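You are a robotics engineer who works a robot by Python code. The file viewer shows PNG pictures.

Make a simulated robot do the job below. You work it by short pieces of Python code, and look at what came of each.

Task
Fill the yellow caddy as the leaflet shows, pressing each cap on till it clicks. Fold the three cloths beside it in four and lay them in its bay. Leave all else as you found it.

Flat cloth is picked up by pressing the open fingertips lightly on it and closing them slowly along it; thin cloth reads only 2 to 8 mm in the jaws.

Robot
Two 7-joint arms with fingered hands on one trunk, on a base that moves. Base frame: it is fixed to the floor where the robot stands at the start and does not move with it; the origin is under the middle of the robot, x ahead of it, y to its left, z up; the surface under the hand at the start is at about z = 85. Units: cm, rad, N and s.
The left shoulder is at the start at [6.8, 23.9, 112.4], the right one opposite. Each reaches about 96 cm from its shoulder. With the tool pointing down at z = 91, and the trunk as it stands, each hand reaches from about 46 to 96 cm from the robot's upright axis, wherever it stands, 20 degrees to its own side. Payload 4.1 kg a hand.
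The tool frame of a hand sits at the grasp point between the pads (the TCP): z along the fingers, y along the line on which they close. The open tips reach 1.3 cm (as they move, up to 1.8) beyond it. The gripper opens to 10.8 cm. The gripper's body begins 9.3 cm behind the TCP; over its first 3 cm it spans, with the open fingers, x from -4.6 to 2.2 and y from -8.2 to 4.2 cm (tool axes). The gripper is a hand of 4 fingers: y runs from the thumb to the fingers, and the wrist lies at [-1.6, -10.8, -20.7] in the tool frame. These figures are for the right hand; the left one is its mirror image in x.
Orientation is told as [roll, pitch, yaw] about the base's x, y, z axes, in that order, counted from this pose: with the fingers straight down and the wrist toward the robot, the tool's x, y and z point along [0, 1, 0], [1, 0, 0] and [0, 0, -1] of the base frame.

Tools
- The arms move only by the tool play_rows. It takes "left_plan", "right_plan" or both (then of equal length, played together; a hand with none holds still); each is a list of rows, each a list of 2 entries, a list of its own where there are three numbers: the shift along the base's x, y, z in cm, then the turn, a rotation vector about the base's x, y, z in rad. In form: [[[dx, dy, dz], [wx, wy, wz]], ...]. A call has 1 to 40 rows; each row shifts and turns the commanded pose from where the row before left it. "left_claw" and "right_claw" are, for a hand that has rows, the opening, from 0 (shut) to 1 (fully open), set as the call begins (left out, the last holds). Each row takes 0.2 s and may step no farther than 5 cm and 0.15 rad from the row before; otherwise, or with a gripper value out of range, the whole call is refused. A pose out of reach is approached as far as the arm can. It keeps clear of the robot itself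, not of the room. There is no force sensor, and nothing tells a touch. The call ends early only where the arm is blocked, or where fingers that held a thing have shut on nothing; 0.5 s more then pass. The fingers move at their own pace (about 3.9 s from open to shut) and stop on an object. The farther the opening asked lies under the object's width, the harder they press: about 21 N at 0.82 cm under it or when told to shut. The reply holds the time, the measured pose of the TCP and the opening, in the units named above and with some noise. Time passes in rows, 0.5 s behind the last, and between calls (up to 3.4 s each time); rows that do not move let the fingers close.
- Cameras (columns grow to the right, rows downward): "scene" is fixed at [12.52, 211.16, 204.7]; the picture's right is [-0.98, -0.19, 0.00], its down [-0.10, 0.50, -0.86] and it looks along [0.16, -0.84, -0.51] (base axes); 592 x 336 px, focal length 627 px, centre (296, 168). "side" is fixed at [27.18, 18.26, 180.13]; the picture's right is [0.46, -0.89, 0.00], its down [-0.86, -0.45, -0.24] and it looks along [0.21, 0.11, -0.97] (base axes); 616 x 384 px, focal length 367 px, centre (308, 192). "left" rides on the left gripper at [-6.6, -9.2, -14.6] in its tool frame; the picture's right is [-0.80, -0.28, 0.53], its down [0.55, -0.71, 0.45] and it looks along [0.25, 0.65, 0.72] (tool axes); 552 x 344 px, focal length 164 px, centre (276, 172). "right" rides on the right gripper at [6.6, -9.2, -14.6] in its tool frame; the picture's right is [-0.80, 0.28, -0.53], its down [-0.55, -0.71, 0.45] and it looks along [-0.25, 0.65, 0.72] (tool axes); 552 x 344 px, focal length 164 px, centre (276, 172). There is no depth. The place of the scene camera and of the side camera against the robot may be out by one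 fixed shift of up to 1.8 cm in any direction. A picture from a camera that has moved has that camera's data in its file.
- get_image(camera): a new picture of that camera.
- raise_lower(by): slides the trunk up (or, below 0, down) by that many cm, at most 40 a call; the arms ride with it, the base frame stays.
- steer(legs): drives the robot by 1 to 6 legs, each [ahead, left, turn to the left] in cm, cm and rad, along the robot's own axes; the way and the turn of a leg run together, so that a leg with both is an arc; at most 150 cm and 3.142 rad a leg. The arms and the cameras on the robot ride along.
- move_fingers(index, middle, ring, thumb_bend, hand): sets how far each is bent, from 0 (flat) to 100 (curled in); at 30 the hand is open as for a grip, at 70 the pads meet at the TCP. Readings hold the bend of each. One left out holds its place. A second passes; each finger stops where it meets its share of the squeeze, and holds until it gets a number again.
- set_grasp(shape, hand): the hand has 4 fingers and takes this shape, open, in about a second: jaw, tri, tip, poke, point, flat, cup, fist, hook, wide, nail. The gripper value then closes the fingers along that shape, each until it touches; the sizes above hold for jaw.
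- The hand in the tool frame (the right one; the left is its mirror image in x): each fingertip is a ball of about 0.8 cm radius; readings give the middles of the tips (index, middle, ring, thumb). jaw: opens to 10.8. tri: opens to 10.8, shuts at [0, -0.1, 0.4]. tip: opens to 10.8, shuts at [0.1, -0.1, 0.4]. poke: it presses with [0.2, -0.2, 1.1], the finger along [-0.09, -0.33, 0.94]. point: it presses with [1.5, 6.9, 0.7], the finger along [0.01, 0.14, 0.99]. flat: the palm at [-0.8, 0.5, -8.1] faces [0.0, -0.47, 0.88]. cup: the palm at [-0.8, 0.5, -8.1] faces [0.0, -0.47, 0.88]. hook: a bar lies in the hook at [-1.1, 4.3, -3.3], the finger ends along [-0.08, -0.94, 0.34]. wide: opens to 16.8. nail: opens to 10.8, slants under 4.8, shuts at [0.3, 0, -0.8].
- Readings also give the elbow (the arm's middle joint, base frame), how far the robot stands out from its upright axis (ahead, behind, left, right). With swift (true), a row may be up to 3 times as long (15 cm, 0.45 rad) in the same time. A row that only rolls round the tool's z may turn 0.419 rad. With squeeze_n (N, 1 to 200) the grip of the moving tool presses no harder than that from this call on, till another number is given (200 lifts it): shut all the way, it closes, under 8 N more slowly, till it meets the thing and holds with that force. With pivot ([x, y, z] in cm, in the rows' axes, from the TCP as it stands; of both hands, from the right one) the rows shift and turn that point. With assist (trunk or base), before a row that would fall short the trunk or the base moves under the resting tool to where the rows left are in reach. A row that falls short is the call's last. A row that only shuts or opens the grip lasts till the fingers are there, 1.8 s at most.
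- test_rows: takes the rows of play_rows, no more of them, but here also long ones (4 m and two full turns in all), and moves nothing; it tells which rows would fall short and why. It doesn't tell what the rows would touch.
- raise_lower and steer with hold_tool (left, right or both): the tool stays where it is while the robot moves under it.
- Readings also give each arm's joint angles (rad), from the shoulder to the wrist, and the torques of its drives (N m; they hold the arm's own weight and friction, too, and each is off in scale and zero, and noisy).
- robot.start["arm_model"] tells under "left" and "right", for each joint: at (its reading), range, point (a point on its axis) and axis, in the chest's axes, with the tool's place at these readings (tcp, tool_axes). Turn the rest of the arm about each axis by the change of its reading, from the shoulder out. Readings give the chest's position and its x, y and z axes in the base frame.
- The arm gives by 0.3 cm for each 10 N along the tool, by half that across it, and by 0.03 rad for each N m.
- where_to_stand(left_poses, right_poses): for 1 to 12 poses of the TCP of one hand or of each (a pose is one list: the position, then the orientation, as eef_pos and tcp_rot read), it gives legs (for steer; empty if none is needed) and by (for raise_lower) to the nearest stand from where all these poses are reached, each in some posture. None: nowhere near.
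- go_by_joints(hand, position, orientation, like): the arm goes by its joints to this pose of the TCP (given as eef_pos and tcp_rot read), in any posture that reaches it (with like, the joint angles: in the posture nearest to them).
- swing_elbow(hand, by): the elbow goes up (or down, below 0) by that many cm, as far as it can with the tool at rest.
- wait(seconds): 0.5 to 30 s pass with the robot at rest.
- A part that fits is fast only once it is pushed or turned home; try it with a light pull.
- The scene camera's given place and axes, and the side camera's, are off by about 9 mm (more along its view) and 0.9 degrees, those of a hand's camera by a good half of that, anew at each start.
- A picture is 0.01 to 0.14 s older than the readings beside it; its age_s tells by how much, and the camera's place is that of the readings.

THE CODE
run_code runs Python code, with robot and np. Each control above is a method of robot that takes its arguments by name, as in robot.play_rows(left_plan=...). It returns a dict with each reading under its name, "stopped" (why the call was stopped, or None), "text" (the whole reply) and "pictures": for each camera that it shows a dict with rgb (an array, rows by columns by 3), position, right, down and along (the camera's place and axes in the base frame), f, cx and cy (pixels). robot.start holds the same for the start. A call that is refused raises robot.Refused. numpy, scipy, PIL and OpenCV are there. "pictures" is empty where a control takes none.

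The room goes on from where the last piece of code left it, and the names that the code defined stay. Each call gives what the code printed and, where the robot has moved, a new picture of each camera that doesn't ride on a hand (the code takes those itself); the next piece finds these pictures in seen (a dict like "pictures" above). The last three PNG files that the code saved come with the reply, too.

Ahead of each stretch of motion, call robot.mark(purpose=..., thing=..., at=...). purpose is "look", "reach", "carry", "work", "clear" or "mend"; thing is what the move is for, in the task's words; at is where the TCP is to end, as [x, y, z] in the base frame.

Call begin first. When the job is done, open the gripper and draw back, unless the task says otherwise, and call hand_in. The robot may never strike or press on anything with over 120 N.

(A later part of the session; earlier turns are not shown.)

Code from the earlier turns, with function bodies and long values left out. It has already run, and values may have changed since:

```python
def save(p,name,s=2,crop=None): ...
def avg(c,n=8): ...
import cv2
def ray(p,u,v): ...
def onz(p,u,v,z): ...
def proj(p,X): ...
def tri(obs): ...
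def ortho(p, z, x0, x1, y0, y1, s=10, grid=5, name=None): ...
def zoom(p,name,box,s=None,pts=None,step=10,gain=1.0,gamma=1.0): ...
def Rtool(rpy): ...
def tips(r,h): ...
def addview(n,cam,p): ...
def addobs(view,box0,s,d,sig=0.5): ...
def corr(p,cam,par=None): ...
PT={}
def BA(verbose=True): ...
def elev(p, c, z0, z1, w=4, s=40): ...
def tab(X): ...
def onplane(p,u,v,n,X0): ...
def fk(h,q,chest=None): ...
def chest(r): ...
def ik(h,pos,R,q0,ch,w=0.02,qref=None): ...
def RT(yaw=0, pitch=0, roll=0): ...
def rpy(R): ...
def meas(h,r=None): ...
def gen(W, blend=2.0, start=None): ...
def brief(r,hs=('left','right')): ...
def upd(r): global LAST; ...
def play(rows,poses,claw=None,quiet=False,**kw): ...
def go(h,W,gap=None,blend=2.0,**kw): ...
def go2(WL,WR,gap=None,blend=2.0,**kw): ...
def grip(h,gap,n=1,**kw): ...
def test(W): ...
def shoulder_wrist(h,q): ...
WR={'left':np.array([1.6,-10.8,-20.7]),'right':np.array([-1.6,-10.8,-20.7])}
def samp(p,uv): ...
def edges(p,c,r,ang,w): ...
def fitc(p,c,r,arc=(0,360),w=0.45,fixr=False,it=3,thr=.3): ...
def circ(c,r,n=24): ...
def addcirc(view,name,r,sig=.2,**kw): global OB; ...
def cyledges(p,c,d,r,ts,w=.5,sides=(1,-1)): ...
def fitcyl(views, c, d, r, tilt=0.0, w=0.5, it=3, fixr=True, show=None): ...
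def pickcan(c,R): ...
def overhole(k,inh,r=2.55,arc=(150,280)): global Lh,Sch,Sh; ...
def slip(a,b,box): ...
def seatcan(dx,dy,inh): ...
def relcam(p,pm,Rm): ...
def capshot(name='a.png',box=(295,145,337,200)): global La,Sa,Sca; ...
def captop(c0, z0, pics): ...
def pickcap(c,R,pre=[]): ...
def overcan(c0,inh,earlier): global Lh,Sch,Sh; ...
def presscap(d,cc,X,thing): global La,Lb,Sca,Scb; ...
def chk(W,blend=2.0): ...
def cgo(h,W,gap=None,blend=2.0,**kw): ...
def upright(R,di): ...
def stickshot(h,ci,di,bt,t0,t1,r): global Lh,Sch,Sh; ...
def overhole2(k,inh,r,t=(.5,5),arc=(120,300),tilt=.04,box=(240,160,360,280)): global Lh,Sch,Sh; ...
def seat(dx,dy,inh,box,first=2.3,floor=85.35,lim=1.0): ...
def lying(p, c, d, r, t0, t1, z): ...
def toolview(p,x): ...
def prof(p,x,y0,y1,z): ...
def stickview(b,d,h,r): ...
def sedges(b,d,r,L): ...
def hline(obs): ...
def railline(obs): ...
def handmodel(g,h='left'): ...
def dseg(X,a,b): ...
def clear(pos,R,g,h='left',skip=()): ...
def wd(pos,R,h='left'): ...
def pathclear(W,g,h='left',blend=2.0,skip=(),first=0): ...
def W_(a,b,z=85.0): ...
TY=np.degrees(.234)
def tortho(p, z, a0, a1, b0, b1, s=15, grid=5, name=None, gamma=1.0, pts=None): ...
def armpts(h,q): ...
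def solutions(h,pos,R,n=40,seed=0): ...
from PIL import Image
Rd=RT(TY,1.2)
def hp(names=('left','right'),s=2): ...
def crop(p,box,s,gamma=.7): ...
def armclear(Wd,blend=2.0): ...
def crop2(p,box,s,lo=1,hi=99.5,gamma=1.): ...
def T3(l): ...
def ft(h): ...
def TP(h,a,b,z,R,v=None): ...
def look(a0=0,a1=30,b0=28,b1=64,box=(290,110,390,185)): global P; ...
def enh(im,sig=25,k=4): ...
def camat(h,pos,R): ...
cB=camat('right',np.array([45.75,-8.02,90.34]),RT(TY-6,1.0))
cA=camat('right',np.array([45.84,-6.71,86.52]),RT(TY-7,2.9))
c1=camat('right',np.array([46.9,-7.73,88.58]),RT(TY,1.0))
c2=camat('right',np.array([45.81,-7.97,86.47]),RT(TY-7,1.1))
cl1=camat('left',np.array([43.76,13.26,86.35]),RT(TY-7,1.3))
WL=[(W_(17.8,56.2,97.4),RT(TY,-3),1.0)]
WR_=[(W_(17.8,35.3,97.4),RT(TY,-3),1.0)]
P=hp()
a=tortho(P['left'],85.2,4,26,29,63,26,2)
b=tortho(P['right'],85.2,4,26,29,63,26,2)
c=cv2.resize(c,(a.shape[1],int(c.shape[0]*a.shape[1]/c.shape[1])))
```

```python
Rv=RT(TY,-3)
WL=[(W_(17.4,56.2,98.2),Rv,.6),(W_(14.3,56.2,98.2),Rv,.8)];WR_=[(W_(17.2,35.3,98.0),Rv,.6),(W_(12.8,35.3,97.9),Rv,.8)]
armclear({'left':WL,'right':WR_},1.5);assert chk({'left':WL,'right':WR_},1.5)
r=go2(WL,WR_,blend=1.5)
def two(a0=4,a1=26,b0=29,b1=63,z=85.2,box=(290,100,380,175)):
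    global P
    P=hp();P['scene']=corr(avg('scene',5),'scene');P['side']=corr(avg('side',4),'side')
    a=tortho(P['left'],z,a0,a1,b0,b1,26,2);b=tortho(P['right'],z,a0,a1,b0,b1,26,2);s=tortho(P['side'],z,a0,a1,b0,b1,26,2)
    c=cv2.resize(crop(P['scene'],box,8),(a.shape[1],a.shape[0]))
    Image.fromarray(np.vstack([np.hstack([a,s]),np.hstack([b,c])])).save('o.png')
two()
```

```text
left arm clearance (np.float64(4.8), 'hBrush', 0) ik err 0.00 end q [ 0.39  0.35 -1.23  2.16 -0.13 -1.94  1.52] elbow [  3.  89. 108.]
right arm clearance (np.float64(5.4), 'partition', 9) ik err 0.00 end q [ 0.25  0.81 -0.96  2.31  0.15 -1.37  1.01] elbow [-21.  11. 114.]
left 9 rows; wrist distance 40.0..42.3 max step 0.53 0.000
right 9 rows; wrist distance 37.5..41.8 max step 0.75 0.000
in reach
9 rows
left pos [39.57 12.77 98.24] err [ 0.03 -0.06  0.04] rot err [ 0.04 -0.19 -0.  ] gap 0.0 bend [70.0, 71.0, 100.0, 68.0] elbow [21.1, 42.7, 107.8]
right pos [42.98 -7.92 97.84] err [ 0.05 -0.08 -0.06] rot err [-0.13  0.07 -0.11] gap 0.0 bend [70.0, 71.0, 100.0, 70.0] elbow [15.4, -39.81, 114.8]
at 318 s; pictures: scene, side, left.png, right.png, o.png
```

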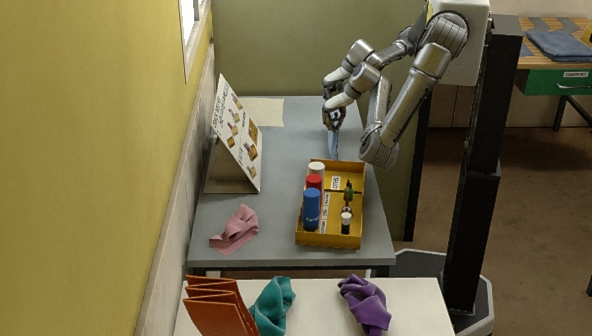

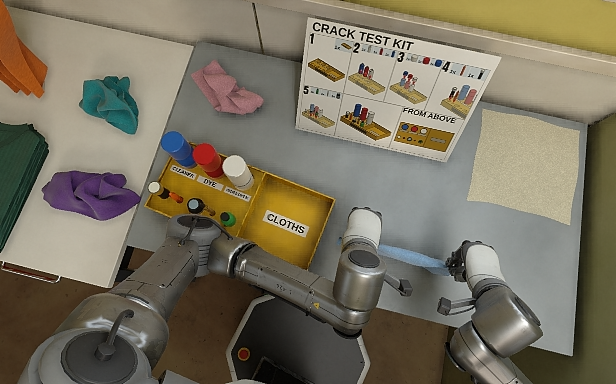

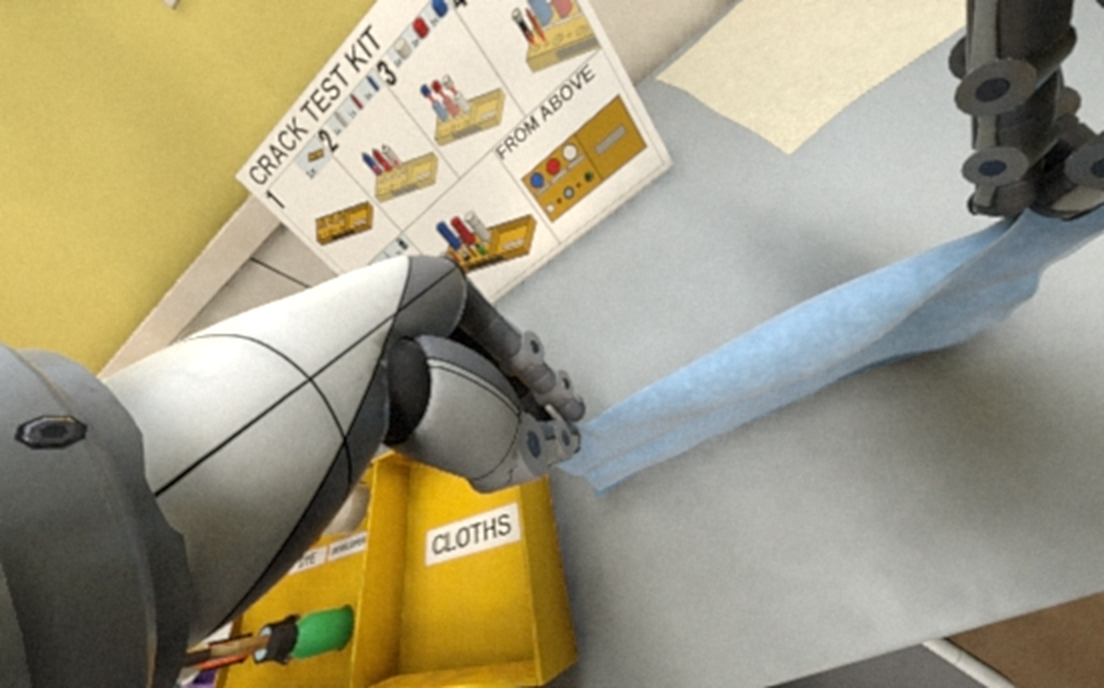

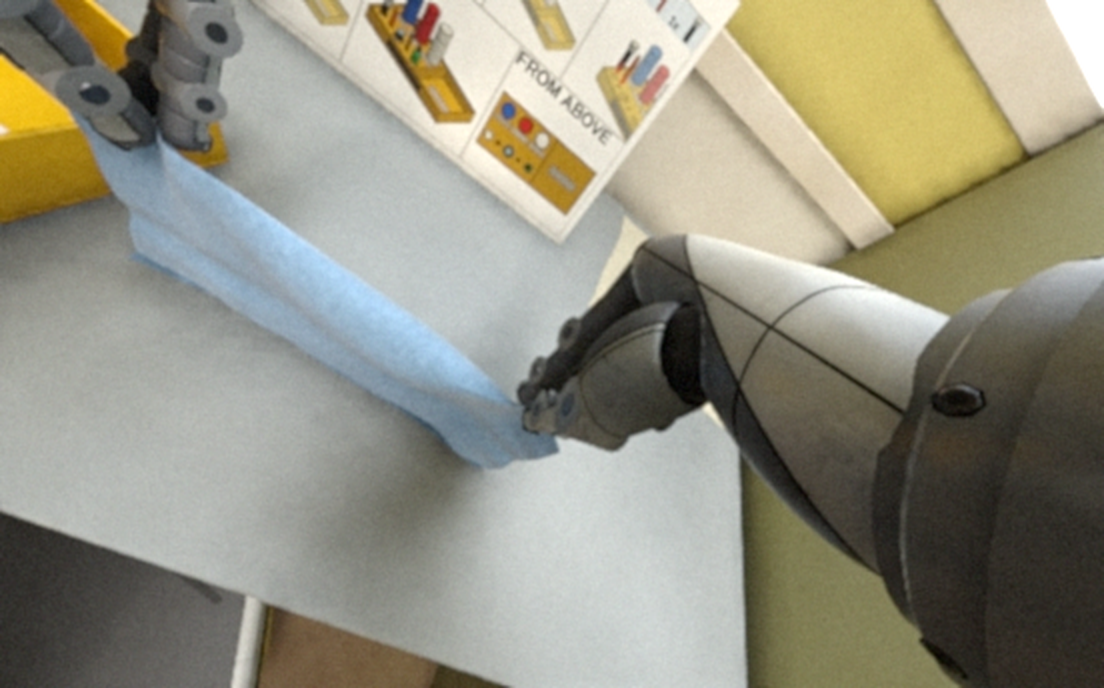

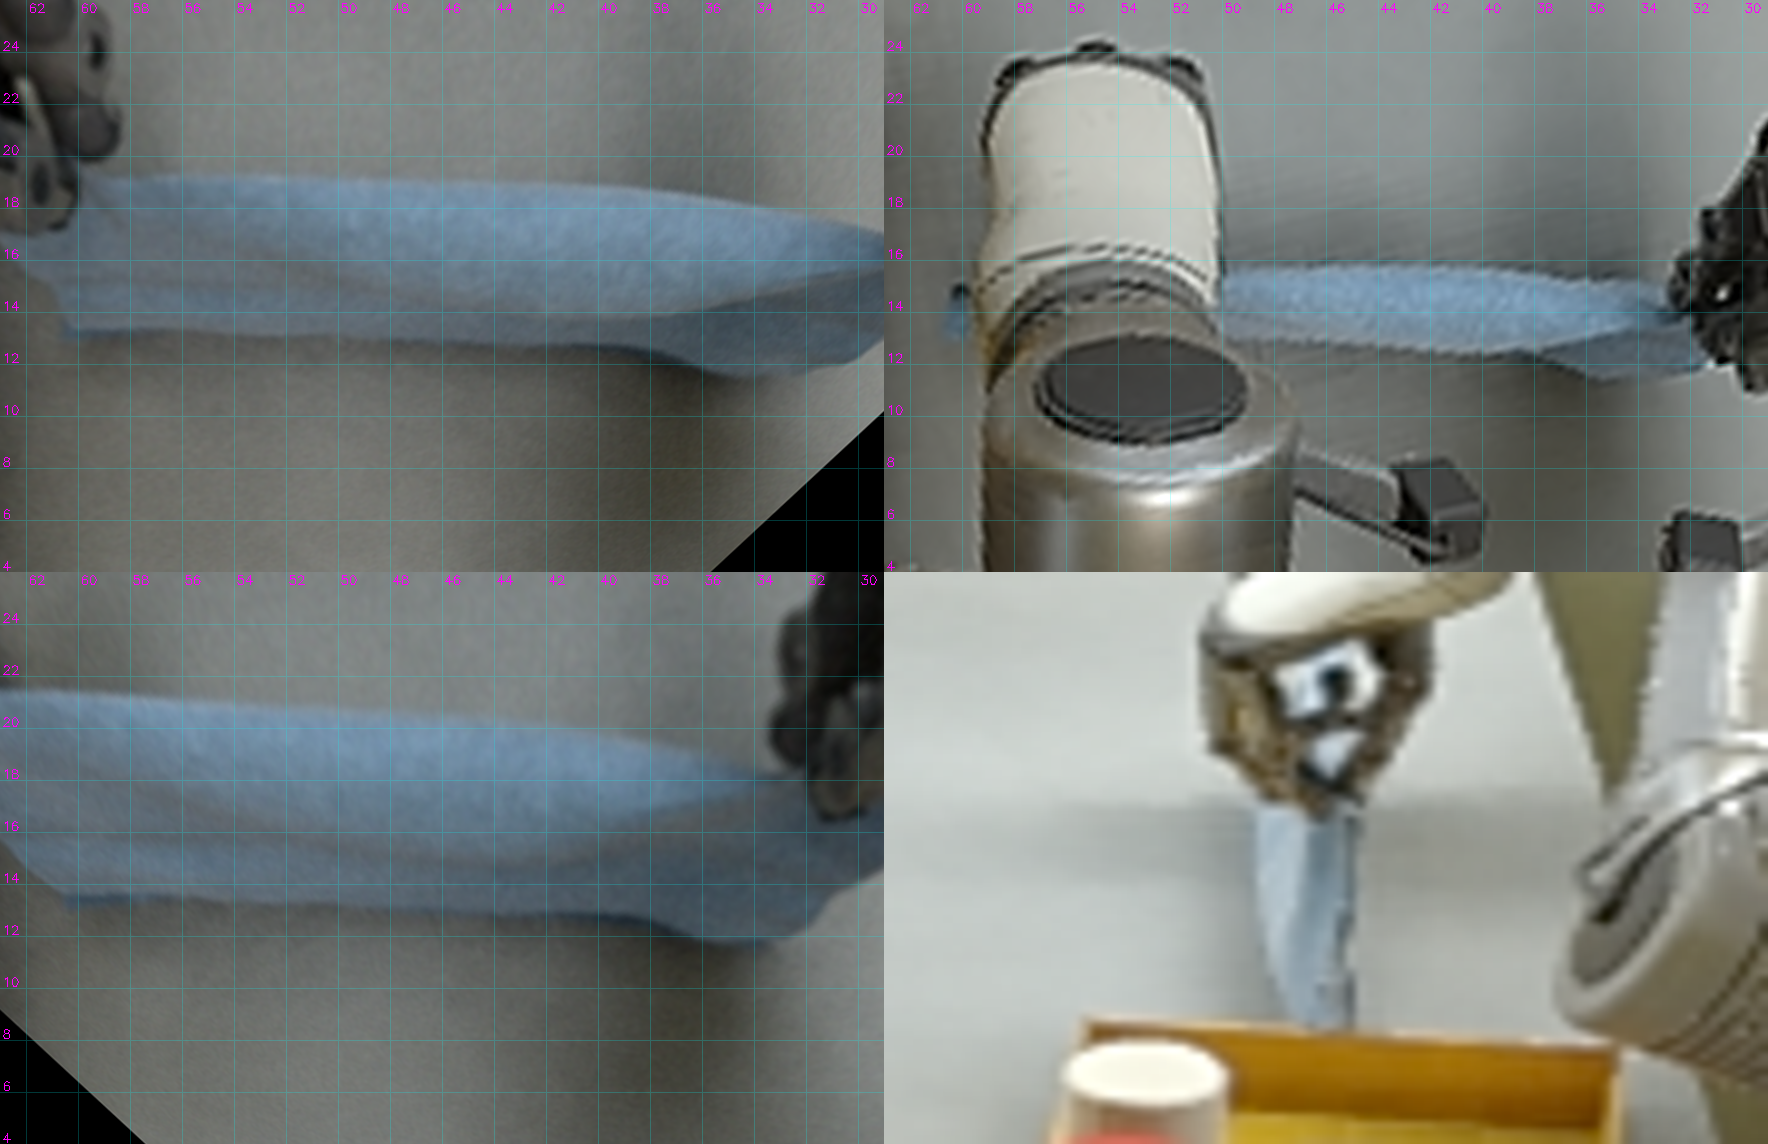

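```python
WL=[(W_(14.8,56.2,96.6),Rv,.6),(W_(23.3,56.2,88.3),Rd,1.2),(W_(24.1,56.2,87.1),Rd,.7)]
WR_=[(W_(13.4,35.3,96.3),Rv,.6),(W_(22.0,35.3,88.1),Rd,1.2),(W_(22.9,35.3,87.1),Rd,.7)]
armclear({'left':WL,'right':WR_},1.5);pathclear(WL,3);assert chk({'left':WL,'right':WR_},1.5)
robot.mark(purpose='work',thing='blue cloth',at=WL[-1][0].round(1).tolist())
r=go2(WL,WR_,blend=1.5)
two(8,30)
```

```text
left arm clearance (np.float64(4.8), 'hBrush', 14) ik err 0.00 end q [ 0.43  0.39 -1.24  1.74 -0.14 -1.48  1.6 ] elbow [  5.  91. 109.]
right arm clearance (np.float64(5.2), 'partition', 0) ik err 0.00 end q [ 0.32  0.62 -1.    1.79  0.05 -1.    0.99] elbow [-17.  16. 111.]
least clearance ((np.float64(3.65), 'rim'), 17)
left 17 rows; wrist distance 40.1..51.9 max step 1.15 0.007
right 17 rows; wrist distance 37.6..51.6 max step 1.15 0.007
in reach
17 rows
left pos [49.07 15.06 87.19] err [-0.   -0.05  0.09] rot err [ 0.03 -0.11 -0.11] gap 0.0 bend [70.0, 71.0, 100.0, 68.0] elbow [22.5, 44.3, 108.9]
right pos [52.8  -5.58 87.05] err [ 0.05 -0.08 -0.05] rot err [ 0. -0. -0.] gap 0.0 bend [70.0, 71.0, 100.0, 70.0] elbow [18.5, -33.9, 111.3]
at 321 s; pictures: scene, side, left.png, right.png, o.png
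```

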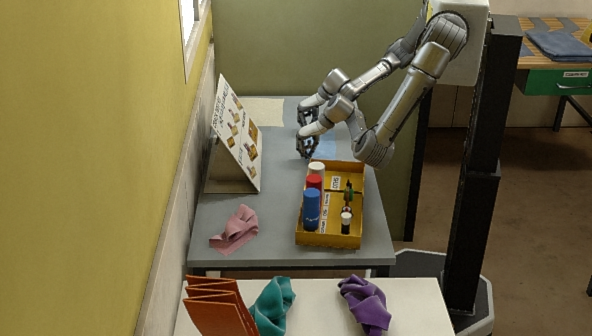

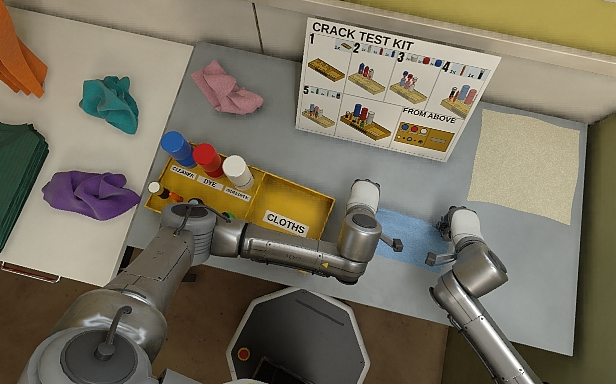

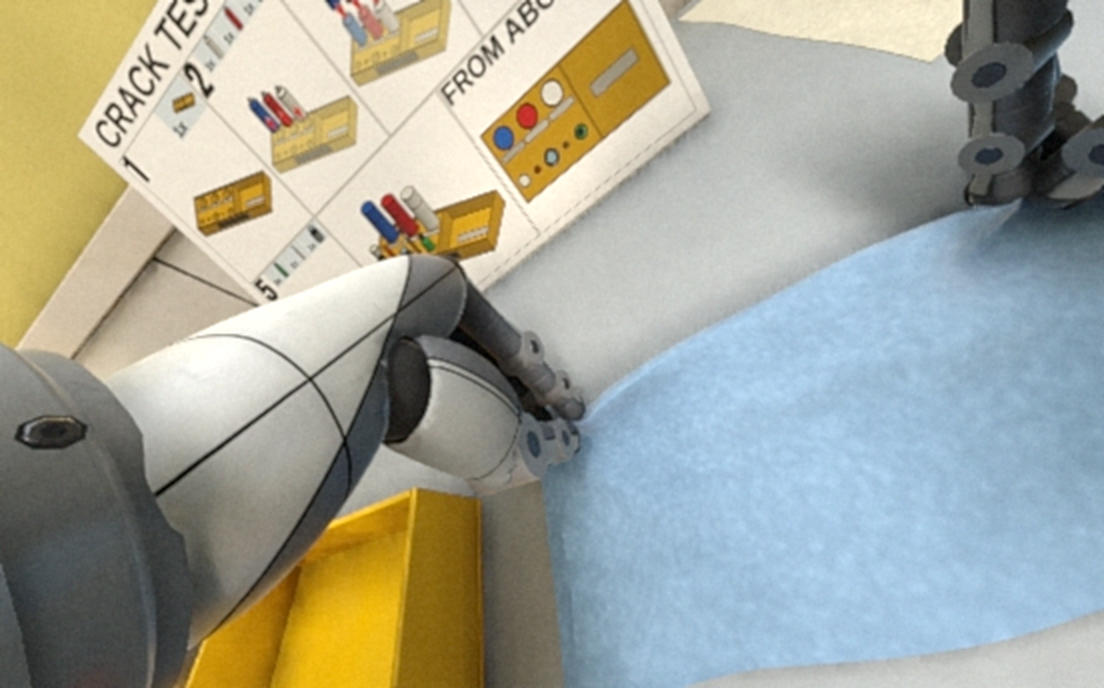

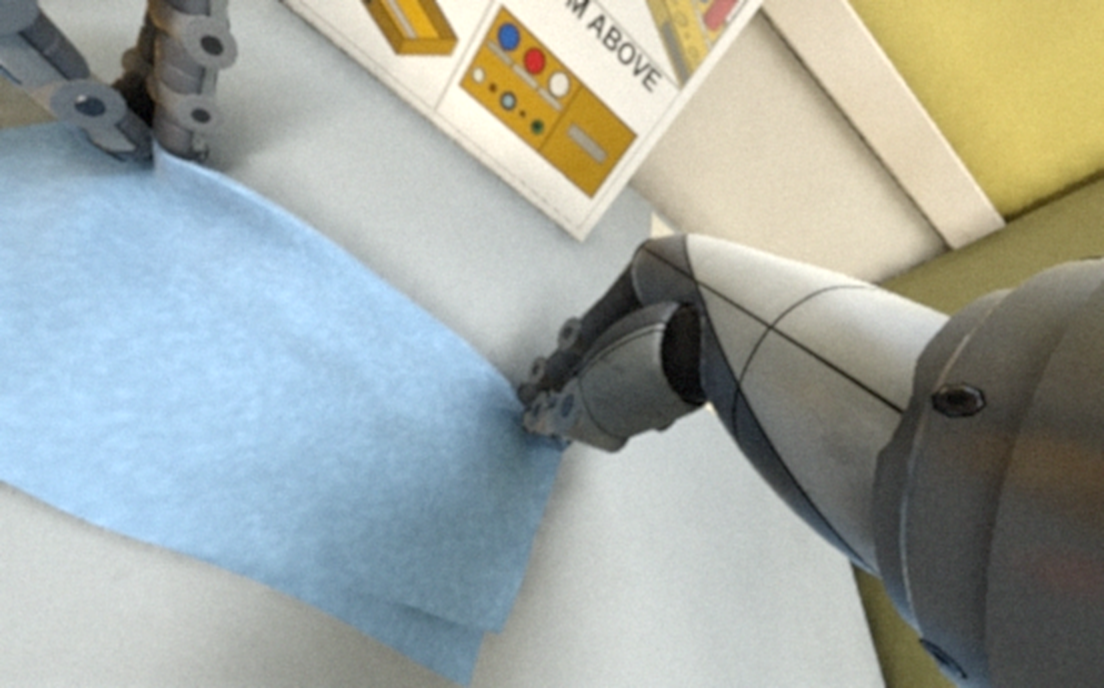

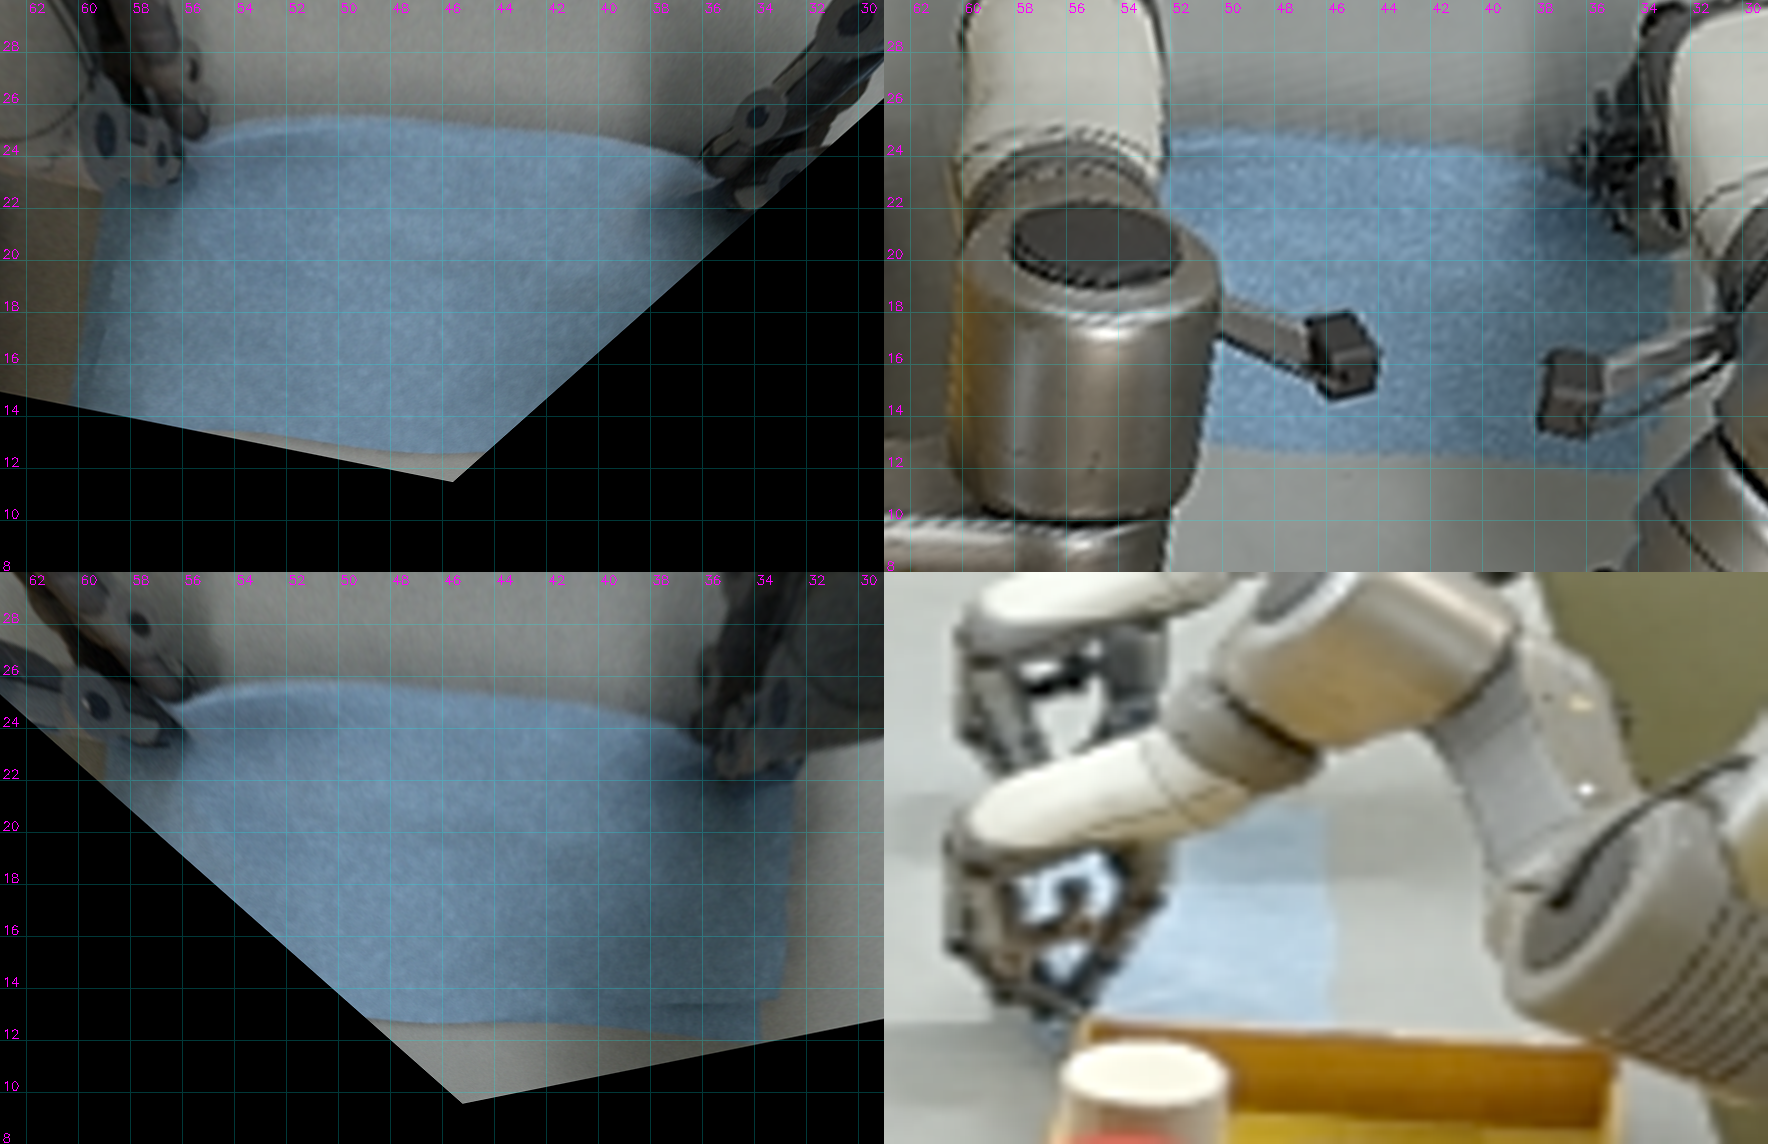

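```python
Rf=RT(TY-93,1.2)
WL=[(None,None,1,.1,2),(W_(24.1,56.2,90.5),Rd,1.2),(W_(19.3,46.4,91),Rf,2.5,.13)]
WR_=[(None,None,1,.1,2),(W_(22.9,35.3,90.5),Rd,1.2),(W_(39.5,24,91),Rd,2.5,.13)]
armclear({'left':WL,'right':WR_},1.5);pathclear(WL,6);pathclear(WR_,10.8,'right');assert chk({'left':WL,'right':WR_},1.5)
def hh(Wd,gl,gr,blend=2.0):
    rows,poses=gen(Wd,blend);m=(99,0)
    for i,((p,R),(q,S)) in enumerate(zip(poses['left'],poses['right'])):
        a=handmodel(gl,'left');b=handmodel(gr,'right');X=p+a[:,:3]@R.T;Y=q+b[:,:3]@S.T
        m=min(m,(round(float((np.linalg.norm(X[:,None]-Y[None],axis=2)-a[:,3,None]-b[None,:,3]).min()),1),i))
    print('hand to hand',m)
hh({'left':WL,'right':WR_},6,10.8,1.5)
robot.mark(purpose='reach',thing='blue cloth',at=W_(19.3,46.4,86).round(1).tolist())
r=go2(WL,WR_,gap=(6,10.8),blend=1.5)
two(8,30)
print(r['left_fingertips'],tab(tips(r,'left')).round(2).tolist(),tab(np.array(r['left_elbow'])),tab(np.array(r['right_elbow'])))
```

```text
left arm clearance (np.float64(4.6), 'hBrush', 5) ik err 0.00 end q [ 1.06  0.57 -1.77  1.79  0.64 -0.45  0.51] elbow [ 22.  88. 127.]
right arm clearance (np.float64(8.6), 'partition', 12) ik err 0.00 end q [ 0.68  0.62 -0.97  1.32  0.52 -0.78  0.7 ] elbow [ -4.  15. 118.]
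least clearance ((np.float64(3.65), 'rim'), 0)
least clearance ((np.float64(7.18), 'leaflet'), 10)
left 19 rows; wrist distance 48.7..54.7 max step 1.18 0.129
right 19 rows; wrist distance 49.7..64.4 max step 1.59 0.000
in reach
hand to hand (3.2, 0)
19 rows
left pos [46.78  4.46 91.06] err [ 0.1  -0.    0.06] rot err [-0.08 -0.19  0.13] gap 5.92 bend [47.0, 48.0, 95.0, 49.0] elbow [38.8, 46.1, 126.0]
right pos [ 71.63 -12.76  90.98] err [ 0.11 -0.11 -0.02] rot err [0.11 0.02 0.  ] gap 10.43 bend [31.0, 30.0, 95.0, 30.0] elbow [30.6, -31.7, 118.3]
[[-0.9, 3.8, 0.51], [1.03, 3.73, 0.48], [2.71, -0.66, -6.0], [0.4, -3.81, 0.32]] [[18.31, 42.61, 90.63], [20.24, 42.59, 90.67], [22.13, 47.04, 97.05], [19.99, 50.15, 90.65]] [ 21.29  88.73 126.  ] [ -4.72  14.95 118.3 ]
at 327 s; pictures: scene, side, left.png, right.png, o.png
```

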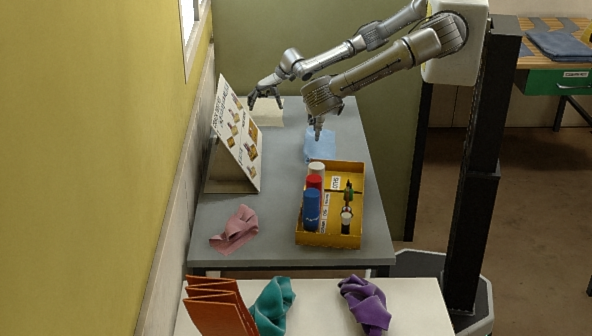

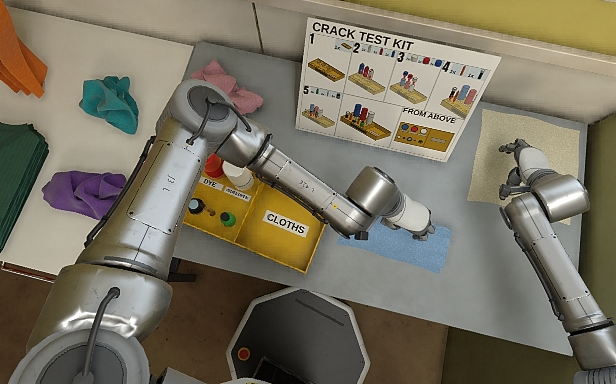

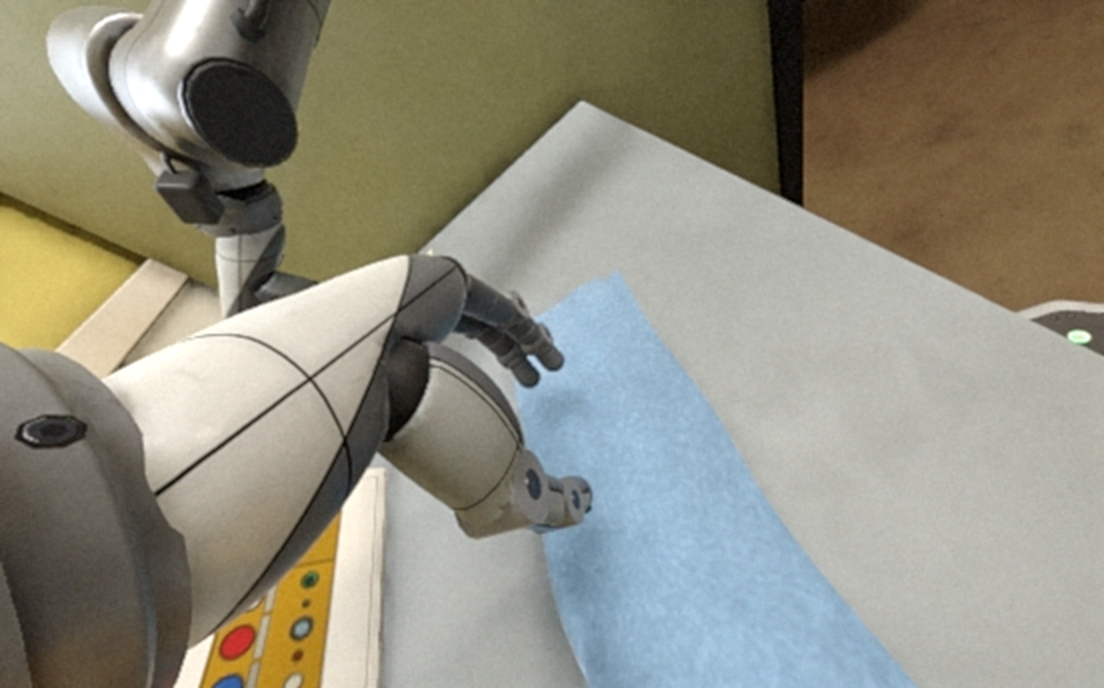

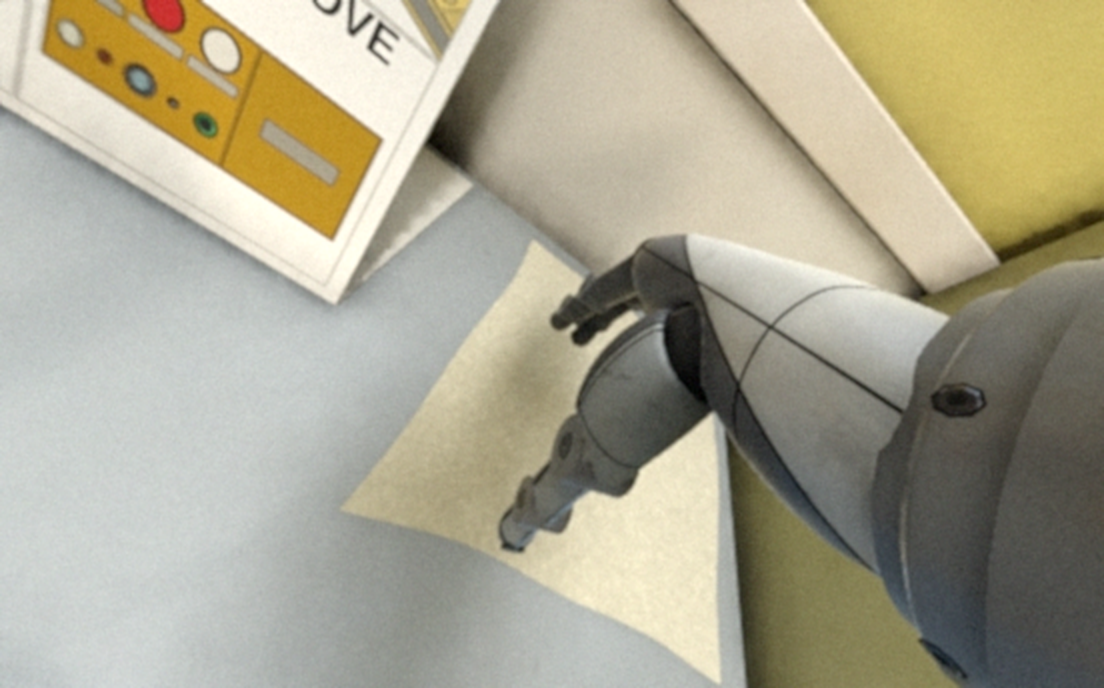

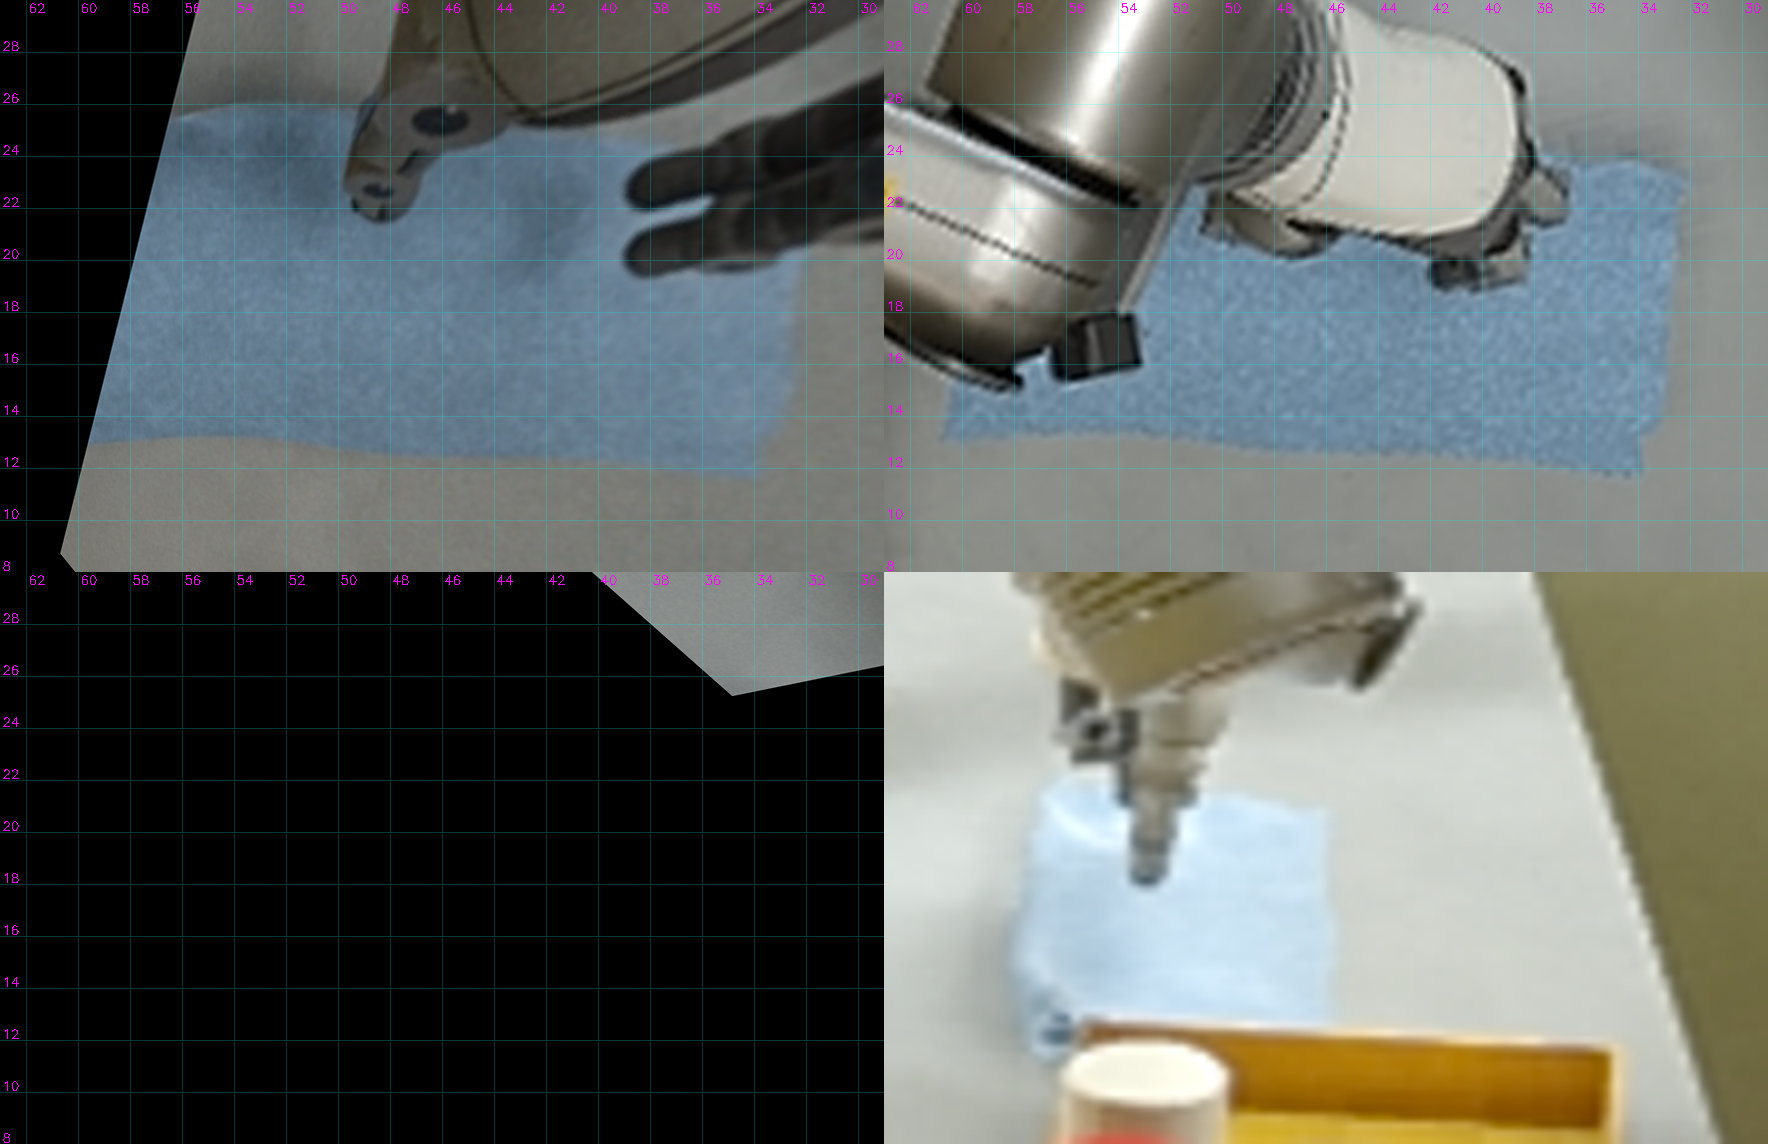

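```python
def pair(c,ang,z,s=3.9,pitch=2.0,roll=3.0,off=0.0):
    # both hands on a line through c=(a,b) that points ang degrees off the table's depth axis; left far, right near, facing each other
    d=np.array([np.cos(np.radians(ang)),np.sin(np.radians(ang))]);n=np.array([-d[1],d[0]]);c=np.array(c,float)
    return (W_(*(c+s*d-off*n),z),RT(TY+ang-90,pitch,-roll)),(W_(*(c-s*d+off*n),z),RT(TY+ang+90,pitch,-roll))
def hd(l,r_,gl,gr):
    a=handmodel(gl,'left');b=handmodel(gr,'right');X=l[0]+a[:,:3]@l[1].T;Y=r_[0]+b[:,:3]@r_[1].T
    return round(float((np.linalg.norm(X[:,None]-Y[None],axis=2)-a[:,3,None]-b[None,:,3]).min()),2)
for roll in(0,3,6,-3):
  for s in (3.9,4.2):
    l,r_=pair((18.8,46.25),-5.5,86.15,s=s,roll=roll);print(roll,s,hd(l,r_,5.5,5.5),hd(l,r_,0,0),'wrists',tab(l[0]+l[1]@WR['left']).round(1),tab(r_[0]+r_[1]@WR['right']).round(1))
# bay in table axes
cs=[PT['cNR'],PT['cFR'],PT['dF'],PT['dN']];print(tab(np.array(cs)).round(1))
```

```text
0 3.9 0.43 0.43 wrists [ 25.4  57.2 106.5] [ 15.4  35.  106.5]
0 4.2 1.0 1.0 wrists [ 25.7  57.2 106.5] [ 15.1  35.  106.5]
3 3.9 1.48 1.48 wrists [ 26.5  57.1 106.3] [ 14.3  35.1 106.5]
3 4.2 2.07 2.07 wrists [ 26.8  57.  106.3] [ 14.   35.1 106.5]
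6 3.9 2.57 2.57 wrists [ 27.5  57.  106.2] [ 13.2  35.2 106.5]
6 4.2 3.16 3.16 wrists [ 27.8  56.9 106.2] [ 12.9  35.2 106.5]
-3 3.9 -0.66 -0.66 wrists [ 24.3  57.3 106.5] [ 16.5  34.9 106.3]
-3 4.2 -0.1 -0.1 wrists [ 24.6  57.3 106.5] [ 16.2  34.9 106.3]
[[ 3.8 66.6 89.9]
 [23.4 63.5 89.9]
 [26.  82.6 89.9]
 [ 7.2 85.4 89.9]]
at 327 s; pictures: none, as the robot has not moved
```

```python
BC=np.array([15.1,74.5]);BA=-8.5;Bn=np.array([-np.sin(np.radians(BA)),np.cos(np.radians(BA))])
def PW(specs):
    WL=[];WR2=[]
    for (c,ang,z,v,*kw) in specs:
        l,r_=pair(c,ang,z,**dict(dict(roll=4),**(kw[0] if kw else {})));WL.append((l[0],l[1],v));WR2.append((r_[0],r_[1],v))
    return WL,WR2
C2=(18.8,46.25)
l,r_=pair(C2,-5.5,89.3,roll=4)
AL=[(l[0]+[0,0,1.2],l[1],2),(l[0],l[1],1.5)];AR=[(W_(15.5,36,91.5),RT(TY+75,2,-4),2.6,.13),(r_[0],r_[1],2)]
WL,WR_=PW([(C2,-5.5,86.15,1),(C2,-5.5,103,2),(BC+6.8*Bn,BA,103,2.5),(BC+6.8*Bn,BA,97.4,1.5),(BC-4*Bn,BA,87.5,1.2)])
Wd={'left':AL+WL,'right':AR+WR_}
armclear(Wd);pathclear(AL+WL,1,'left');pathclear(AR+WR_,1,'right');hh(Wd,5.5,5.5);chk(Wd)
l,r_=pair(BC-4*Bn,BA,87.5,roll=4);print(clear(*l,3.5,'left'),clear(*r_,3.5,'right'))
```

```text
left arm clearance (np.float64(1.4), 'hDev', 60) ik err 0.00 end q [ 1.07  0.99 -2.13  1.85  0.3   0.06  0.6 ] elbow [ 19. 103. 134.]
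right arm clearance (np.float64(-0.5), 'partition', 11) ik err 0.00 end q [ 0.76  0.27 -1.63  1.79  0.5  -0.75  0.21] elbow [  0.  27. 114.]
least clearance ((np.float64(0.9), 'rim'), 46)
least clearance ((np.float64(2.2), 'rim'), 60)
hand to hand (-0.5, 10)
left 60 rows; wrist distance 44.4..61.0 max step 2.45 0.008
right 60 rows; wrist distance 43.7..64.2 max step 2.57 0.125
in reach
(np.float64(0.55), 'rim') (np.float64(1.02), 'rim')
at 327 s; pictures: scene, side
```

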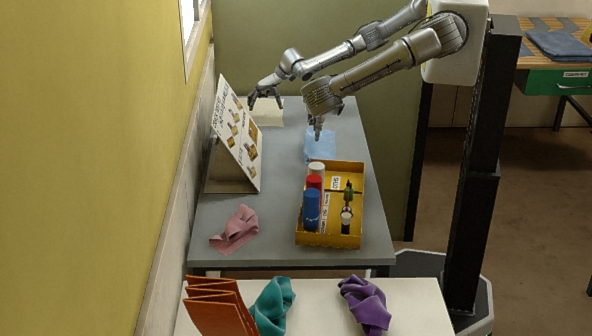

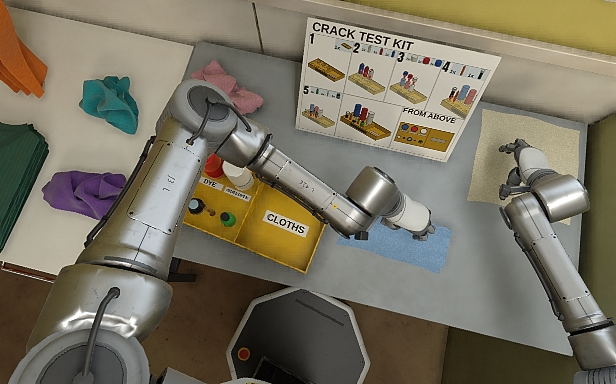

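```python
def pair(c,ang,z,s=3.9,pitch=2.0,roll=4.0,off=0.0,pl=None,pr=None):
    # both hands on a line through c=(a,b), ang degrees off the table's depth axis; right far, left near, facing each other
    d=np.array([np.cos(np.radians(ang)),np.sin(np.radians(ang))]);n=np.array([-d[1],d[0]]);c=np.array(c,float)
    return (W_(*(c-s*d-off*n),z),RT(TY+ang-90,pitch if pl is None else pl,roll)),(W_(*(c+s*d+off*n),z),RT(TY+ang+90,pitch if pr is None else pr,roll))
l,r_=pair(C2,-5.5,89.3);print(hd(l,r_,5.5,5.5),'wrists',tab(l[0]+l[1]@WR['left']).round(1),tab(r_[0]+r_[1]@WR['right']).round(1))
AL=[(l[0]+[0,0,1.2],l[1],2),(l[0],l[1],1.5)];AR=[(W_(26.5,41,92),RT(TY+70,2,4),2.6,.13),(r_[0],r_[1],1.6)]
Wd={'left':AL,'right':AR};armclear(Wd);hh(Wd,5.5,8);pathclear(AR,10.8,'right')
WL,WR_=PW([(C2,-5.5,86.15,1),(C2,-5.5,103,2),(BC+6.8*Bn,BA,103,2.5),(BC+6.8*Bn,BA,97.4,1.5),(BC-3.6*Bn,BA,88,1.2,dict(pl=12,pr=-10))])
Wd={'left':AL+WL,'right':AR+WR_}
armclear(Wd);pathclear(AL+WL,1,'left');pathclear(AR+WR_,1,'right');hh(Wd,5.5,5.5);chk(Wd)
for pl,pr in((2,2),(12,-10),(20,-18)):
    l,r_=pair(BC-3.8*Bn,BA,87.8,pl=pl,pr=pr);print(pl,clear(*l,3.,'left'),clear(*r_,3.,'right'),hd(l,r_,3,3))
```

```text
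1.84 wrists [ 16.2  58.1 109.7] [ 24.6  34.1 109.4]
left arm clearance (np.float64(12.5), 'hDev', 16) ik err 0.00 end q [ 0.91  0.56 -1.71  1.85  0.42 -0.56  0.51] elbow [ 19.  90. 122.]
right arm clearance (np.float64(5.4), 'partition', 7) ik err 0.00 end q [ 0.86  0.65 -1.3   1.63  1.56 -0.81 -0.8 ] elbow [ -0.  14. 123.]
hand to hand (1.8, 16)
least clearance ((np.float64(3.74), 'leaflet'), 4)
left arm clearance (np.float64(2.7), 'hDev', 57) ik err 0.00 end q [ 0.53  1.15 -1.64  2.07  0.41 -0.08  0.06] elbow [  7. 112. 127.]
right arm clearance (np.float64(5.4), 'partition', 7) ik err 0.00 end q [ 0.97  0.14 -1.55  1.52  1.02 -0.89 -0.01] elbow [  7.  33. 119.]
least clearance ((np.float64(2.5), 'rim'), 47)
least clearance ((np.float64(-0.2), 'hDev'), 44)
hand to hand (1.8, 16)
left 57 rows; wrist distance 35.2..54.6 max step 2.49 0.015
right 57 rows; wrist distance 53.4..64.2 max step 2.46 0.129
in reach
2 (np.float64(0.93), 'rim') (np.float64(1.53), 'rim') 1.84
12 (np.float64(1.34), 'rim') (np.float64(1.67), 'rim') 1.88
20 (np.float64(-0.23), 'hBrush') (np.float64(1.6), 'rim') 1.88
at 327 s; pictures: scene, side
```

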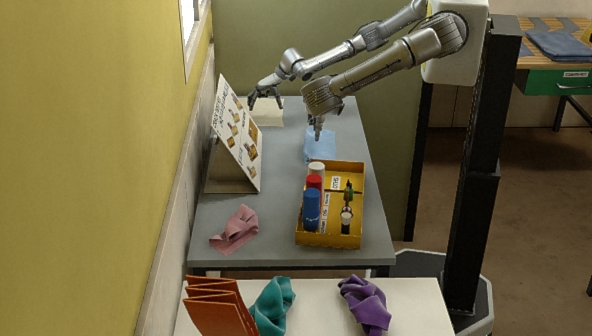

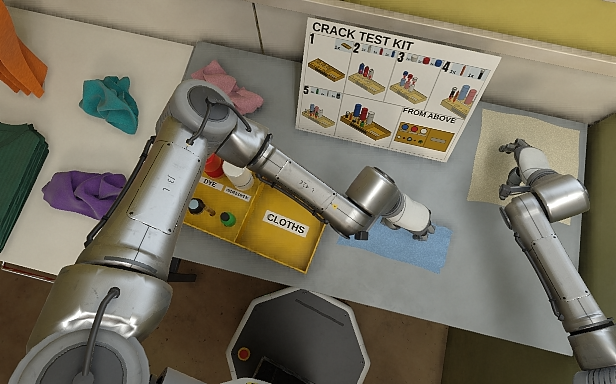

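```python
l,r_=pair(C2,-5.5,89.3)
AL=[(l[0]+[0,0,1.2],l[1],2),(l[0],l[1],1.5)];AR=[(W_(25.5,40,92),RT(TY+70,2,4),2.6,.13),(r_[0],r_[1],1.6)]
Wd={'left':AL,'right':AR};armclear(Wd);hh(Wd,5.5,8);pathclear(AR,10.8,'right');assert chk(Wd)
robot.mark(purpose='reach',thing='blue cloth',at=r_[0].round(1).tolist())
r=go2(AL,AR,gap=5.5)
two(8,30)
for h in('left','right'): print(h,r[h+'_fingertips'],tab(tips(r,h)).round(2)[[0,1,3]].tolist(),tab(np.array(r[h+'_elbow'])))
```

```text
left arm clearance (np.float64(12.5), 'hDev', 16) ik err 0.00 end q [ 0.91  0.56 -1.71  1.85  0.42 -0.56  0.51] elbow [ 19.  90. 122.]
right arm clearance (np.float64(4.8), 'partition', 7) ik err 0.00 end q [ 0.86  0.66 -1.31  1.63  1.57 -0.81 -0.8 ] elbow [ -0.  14. 123.]
hand to hand (1.8, 16)
least clearance ((np.float64(4.12), 'leaflet'), 4)
left 16 rows; wrist distance 51.4..54.6 max step 0.46 0.009
right 16 rows; wrist distance 59.6..64.2 max step 2.23 0.128
in reach
16 rows
left pos [42.45  3.71 89.37] err [0.09 0.05 0.07] rot err [0.21 0.13 0.1 ] gap 5.48 bend [49.0, 50.0, 95.0, 49.0] elbow [36.0, 46.7, 121.8]
right pos [50.15  4.71 89.23] err [ 0.06 -0.03 -0.07] rot err [0.   0.01 0.18] gap 5.4 bend [50.0, 50.0, 95.0, 50.0] elbow [35.3, -31.2, 123.7]
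left [[-0.89, 3.46, 0.5], [0.97, 3.51, 0.58], [2.71, -0.66, -6.0], [0.31, -3.62, 0.37]] [[13.84, 43.27, 88.92], [15.69, 43.05, 88.97], [15.69, 50.21, 88.91]] [ 18.71  89.96 121.8 ]
right [[0.9, 3.48, 0.46], [-0.82, 3.51, 0.35], [-2.66, -0.74, -5.94], [-0.22, -3.59, 0.24]] [[22.14, 49.4, 88.96], [23.85, 49.27, 88.95], [22.61, 42.25, 88.85]] [ -0.03  14.35 123.7 ]
at 330 s; pictures: scene, side, left.png, right.png, o.png
```

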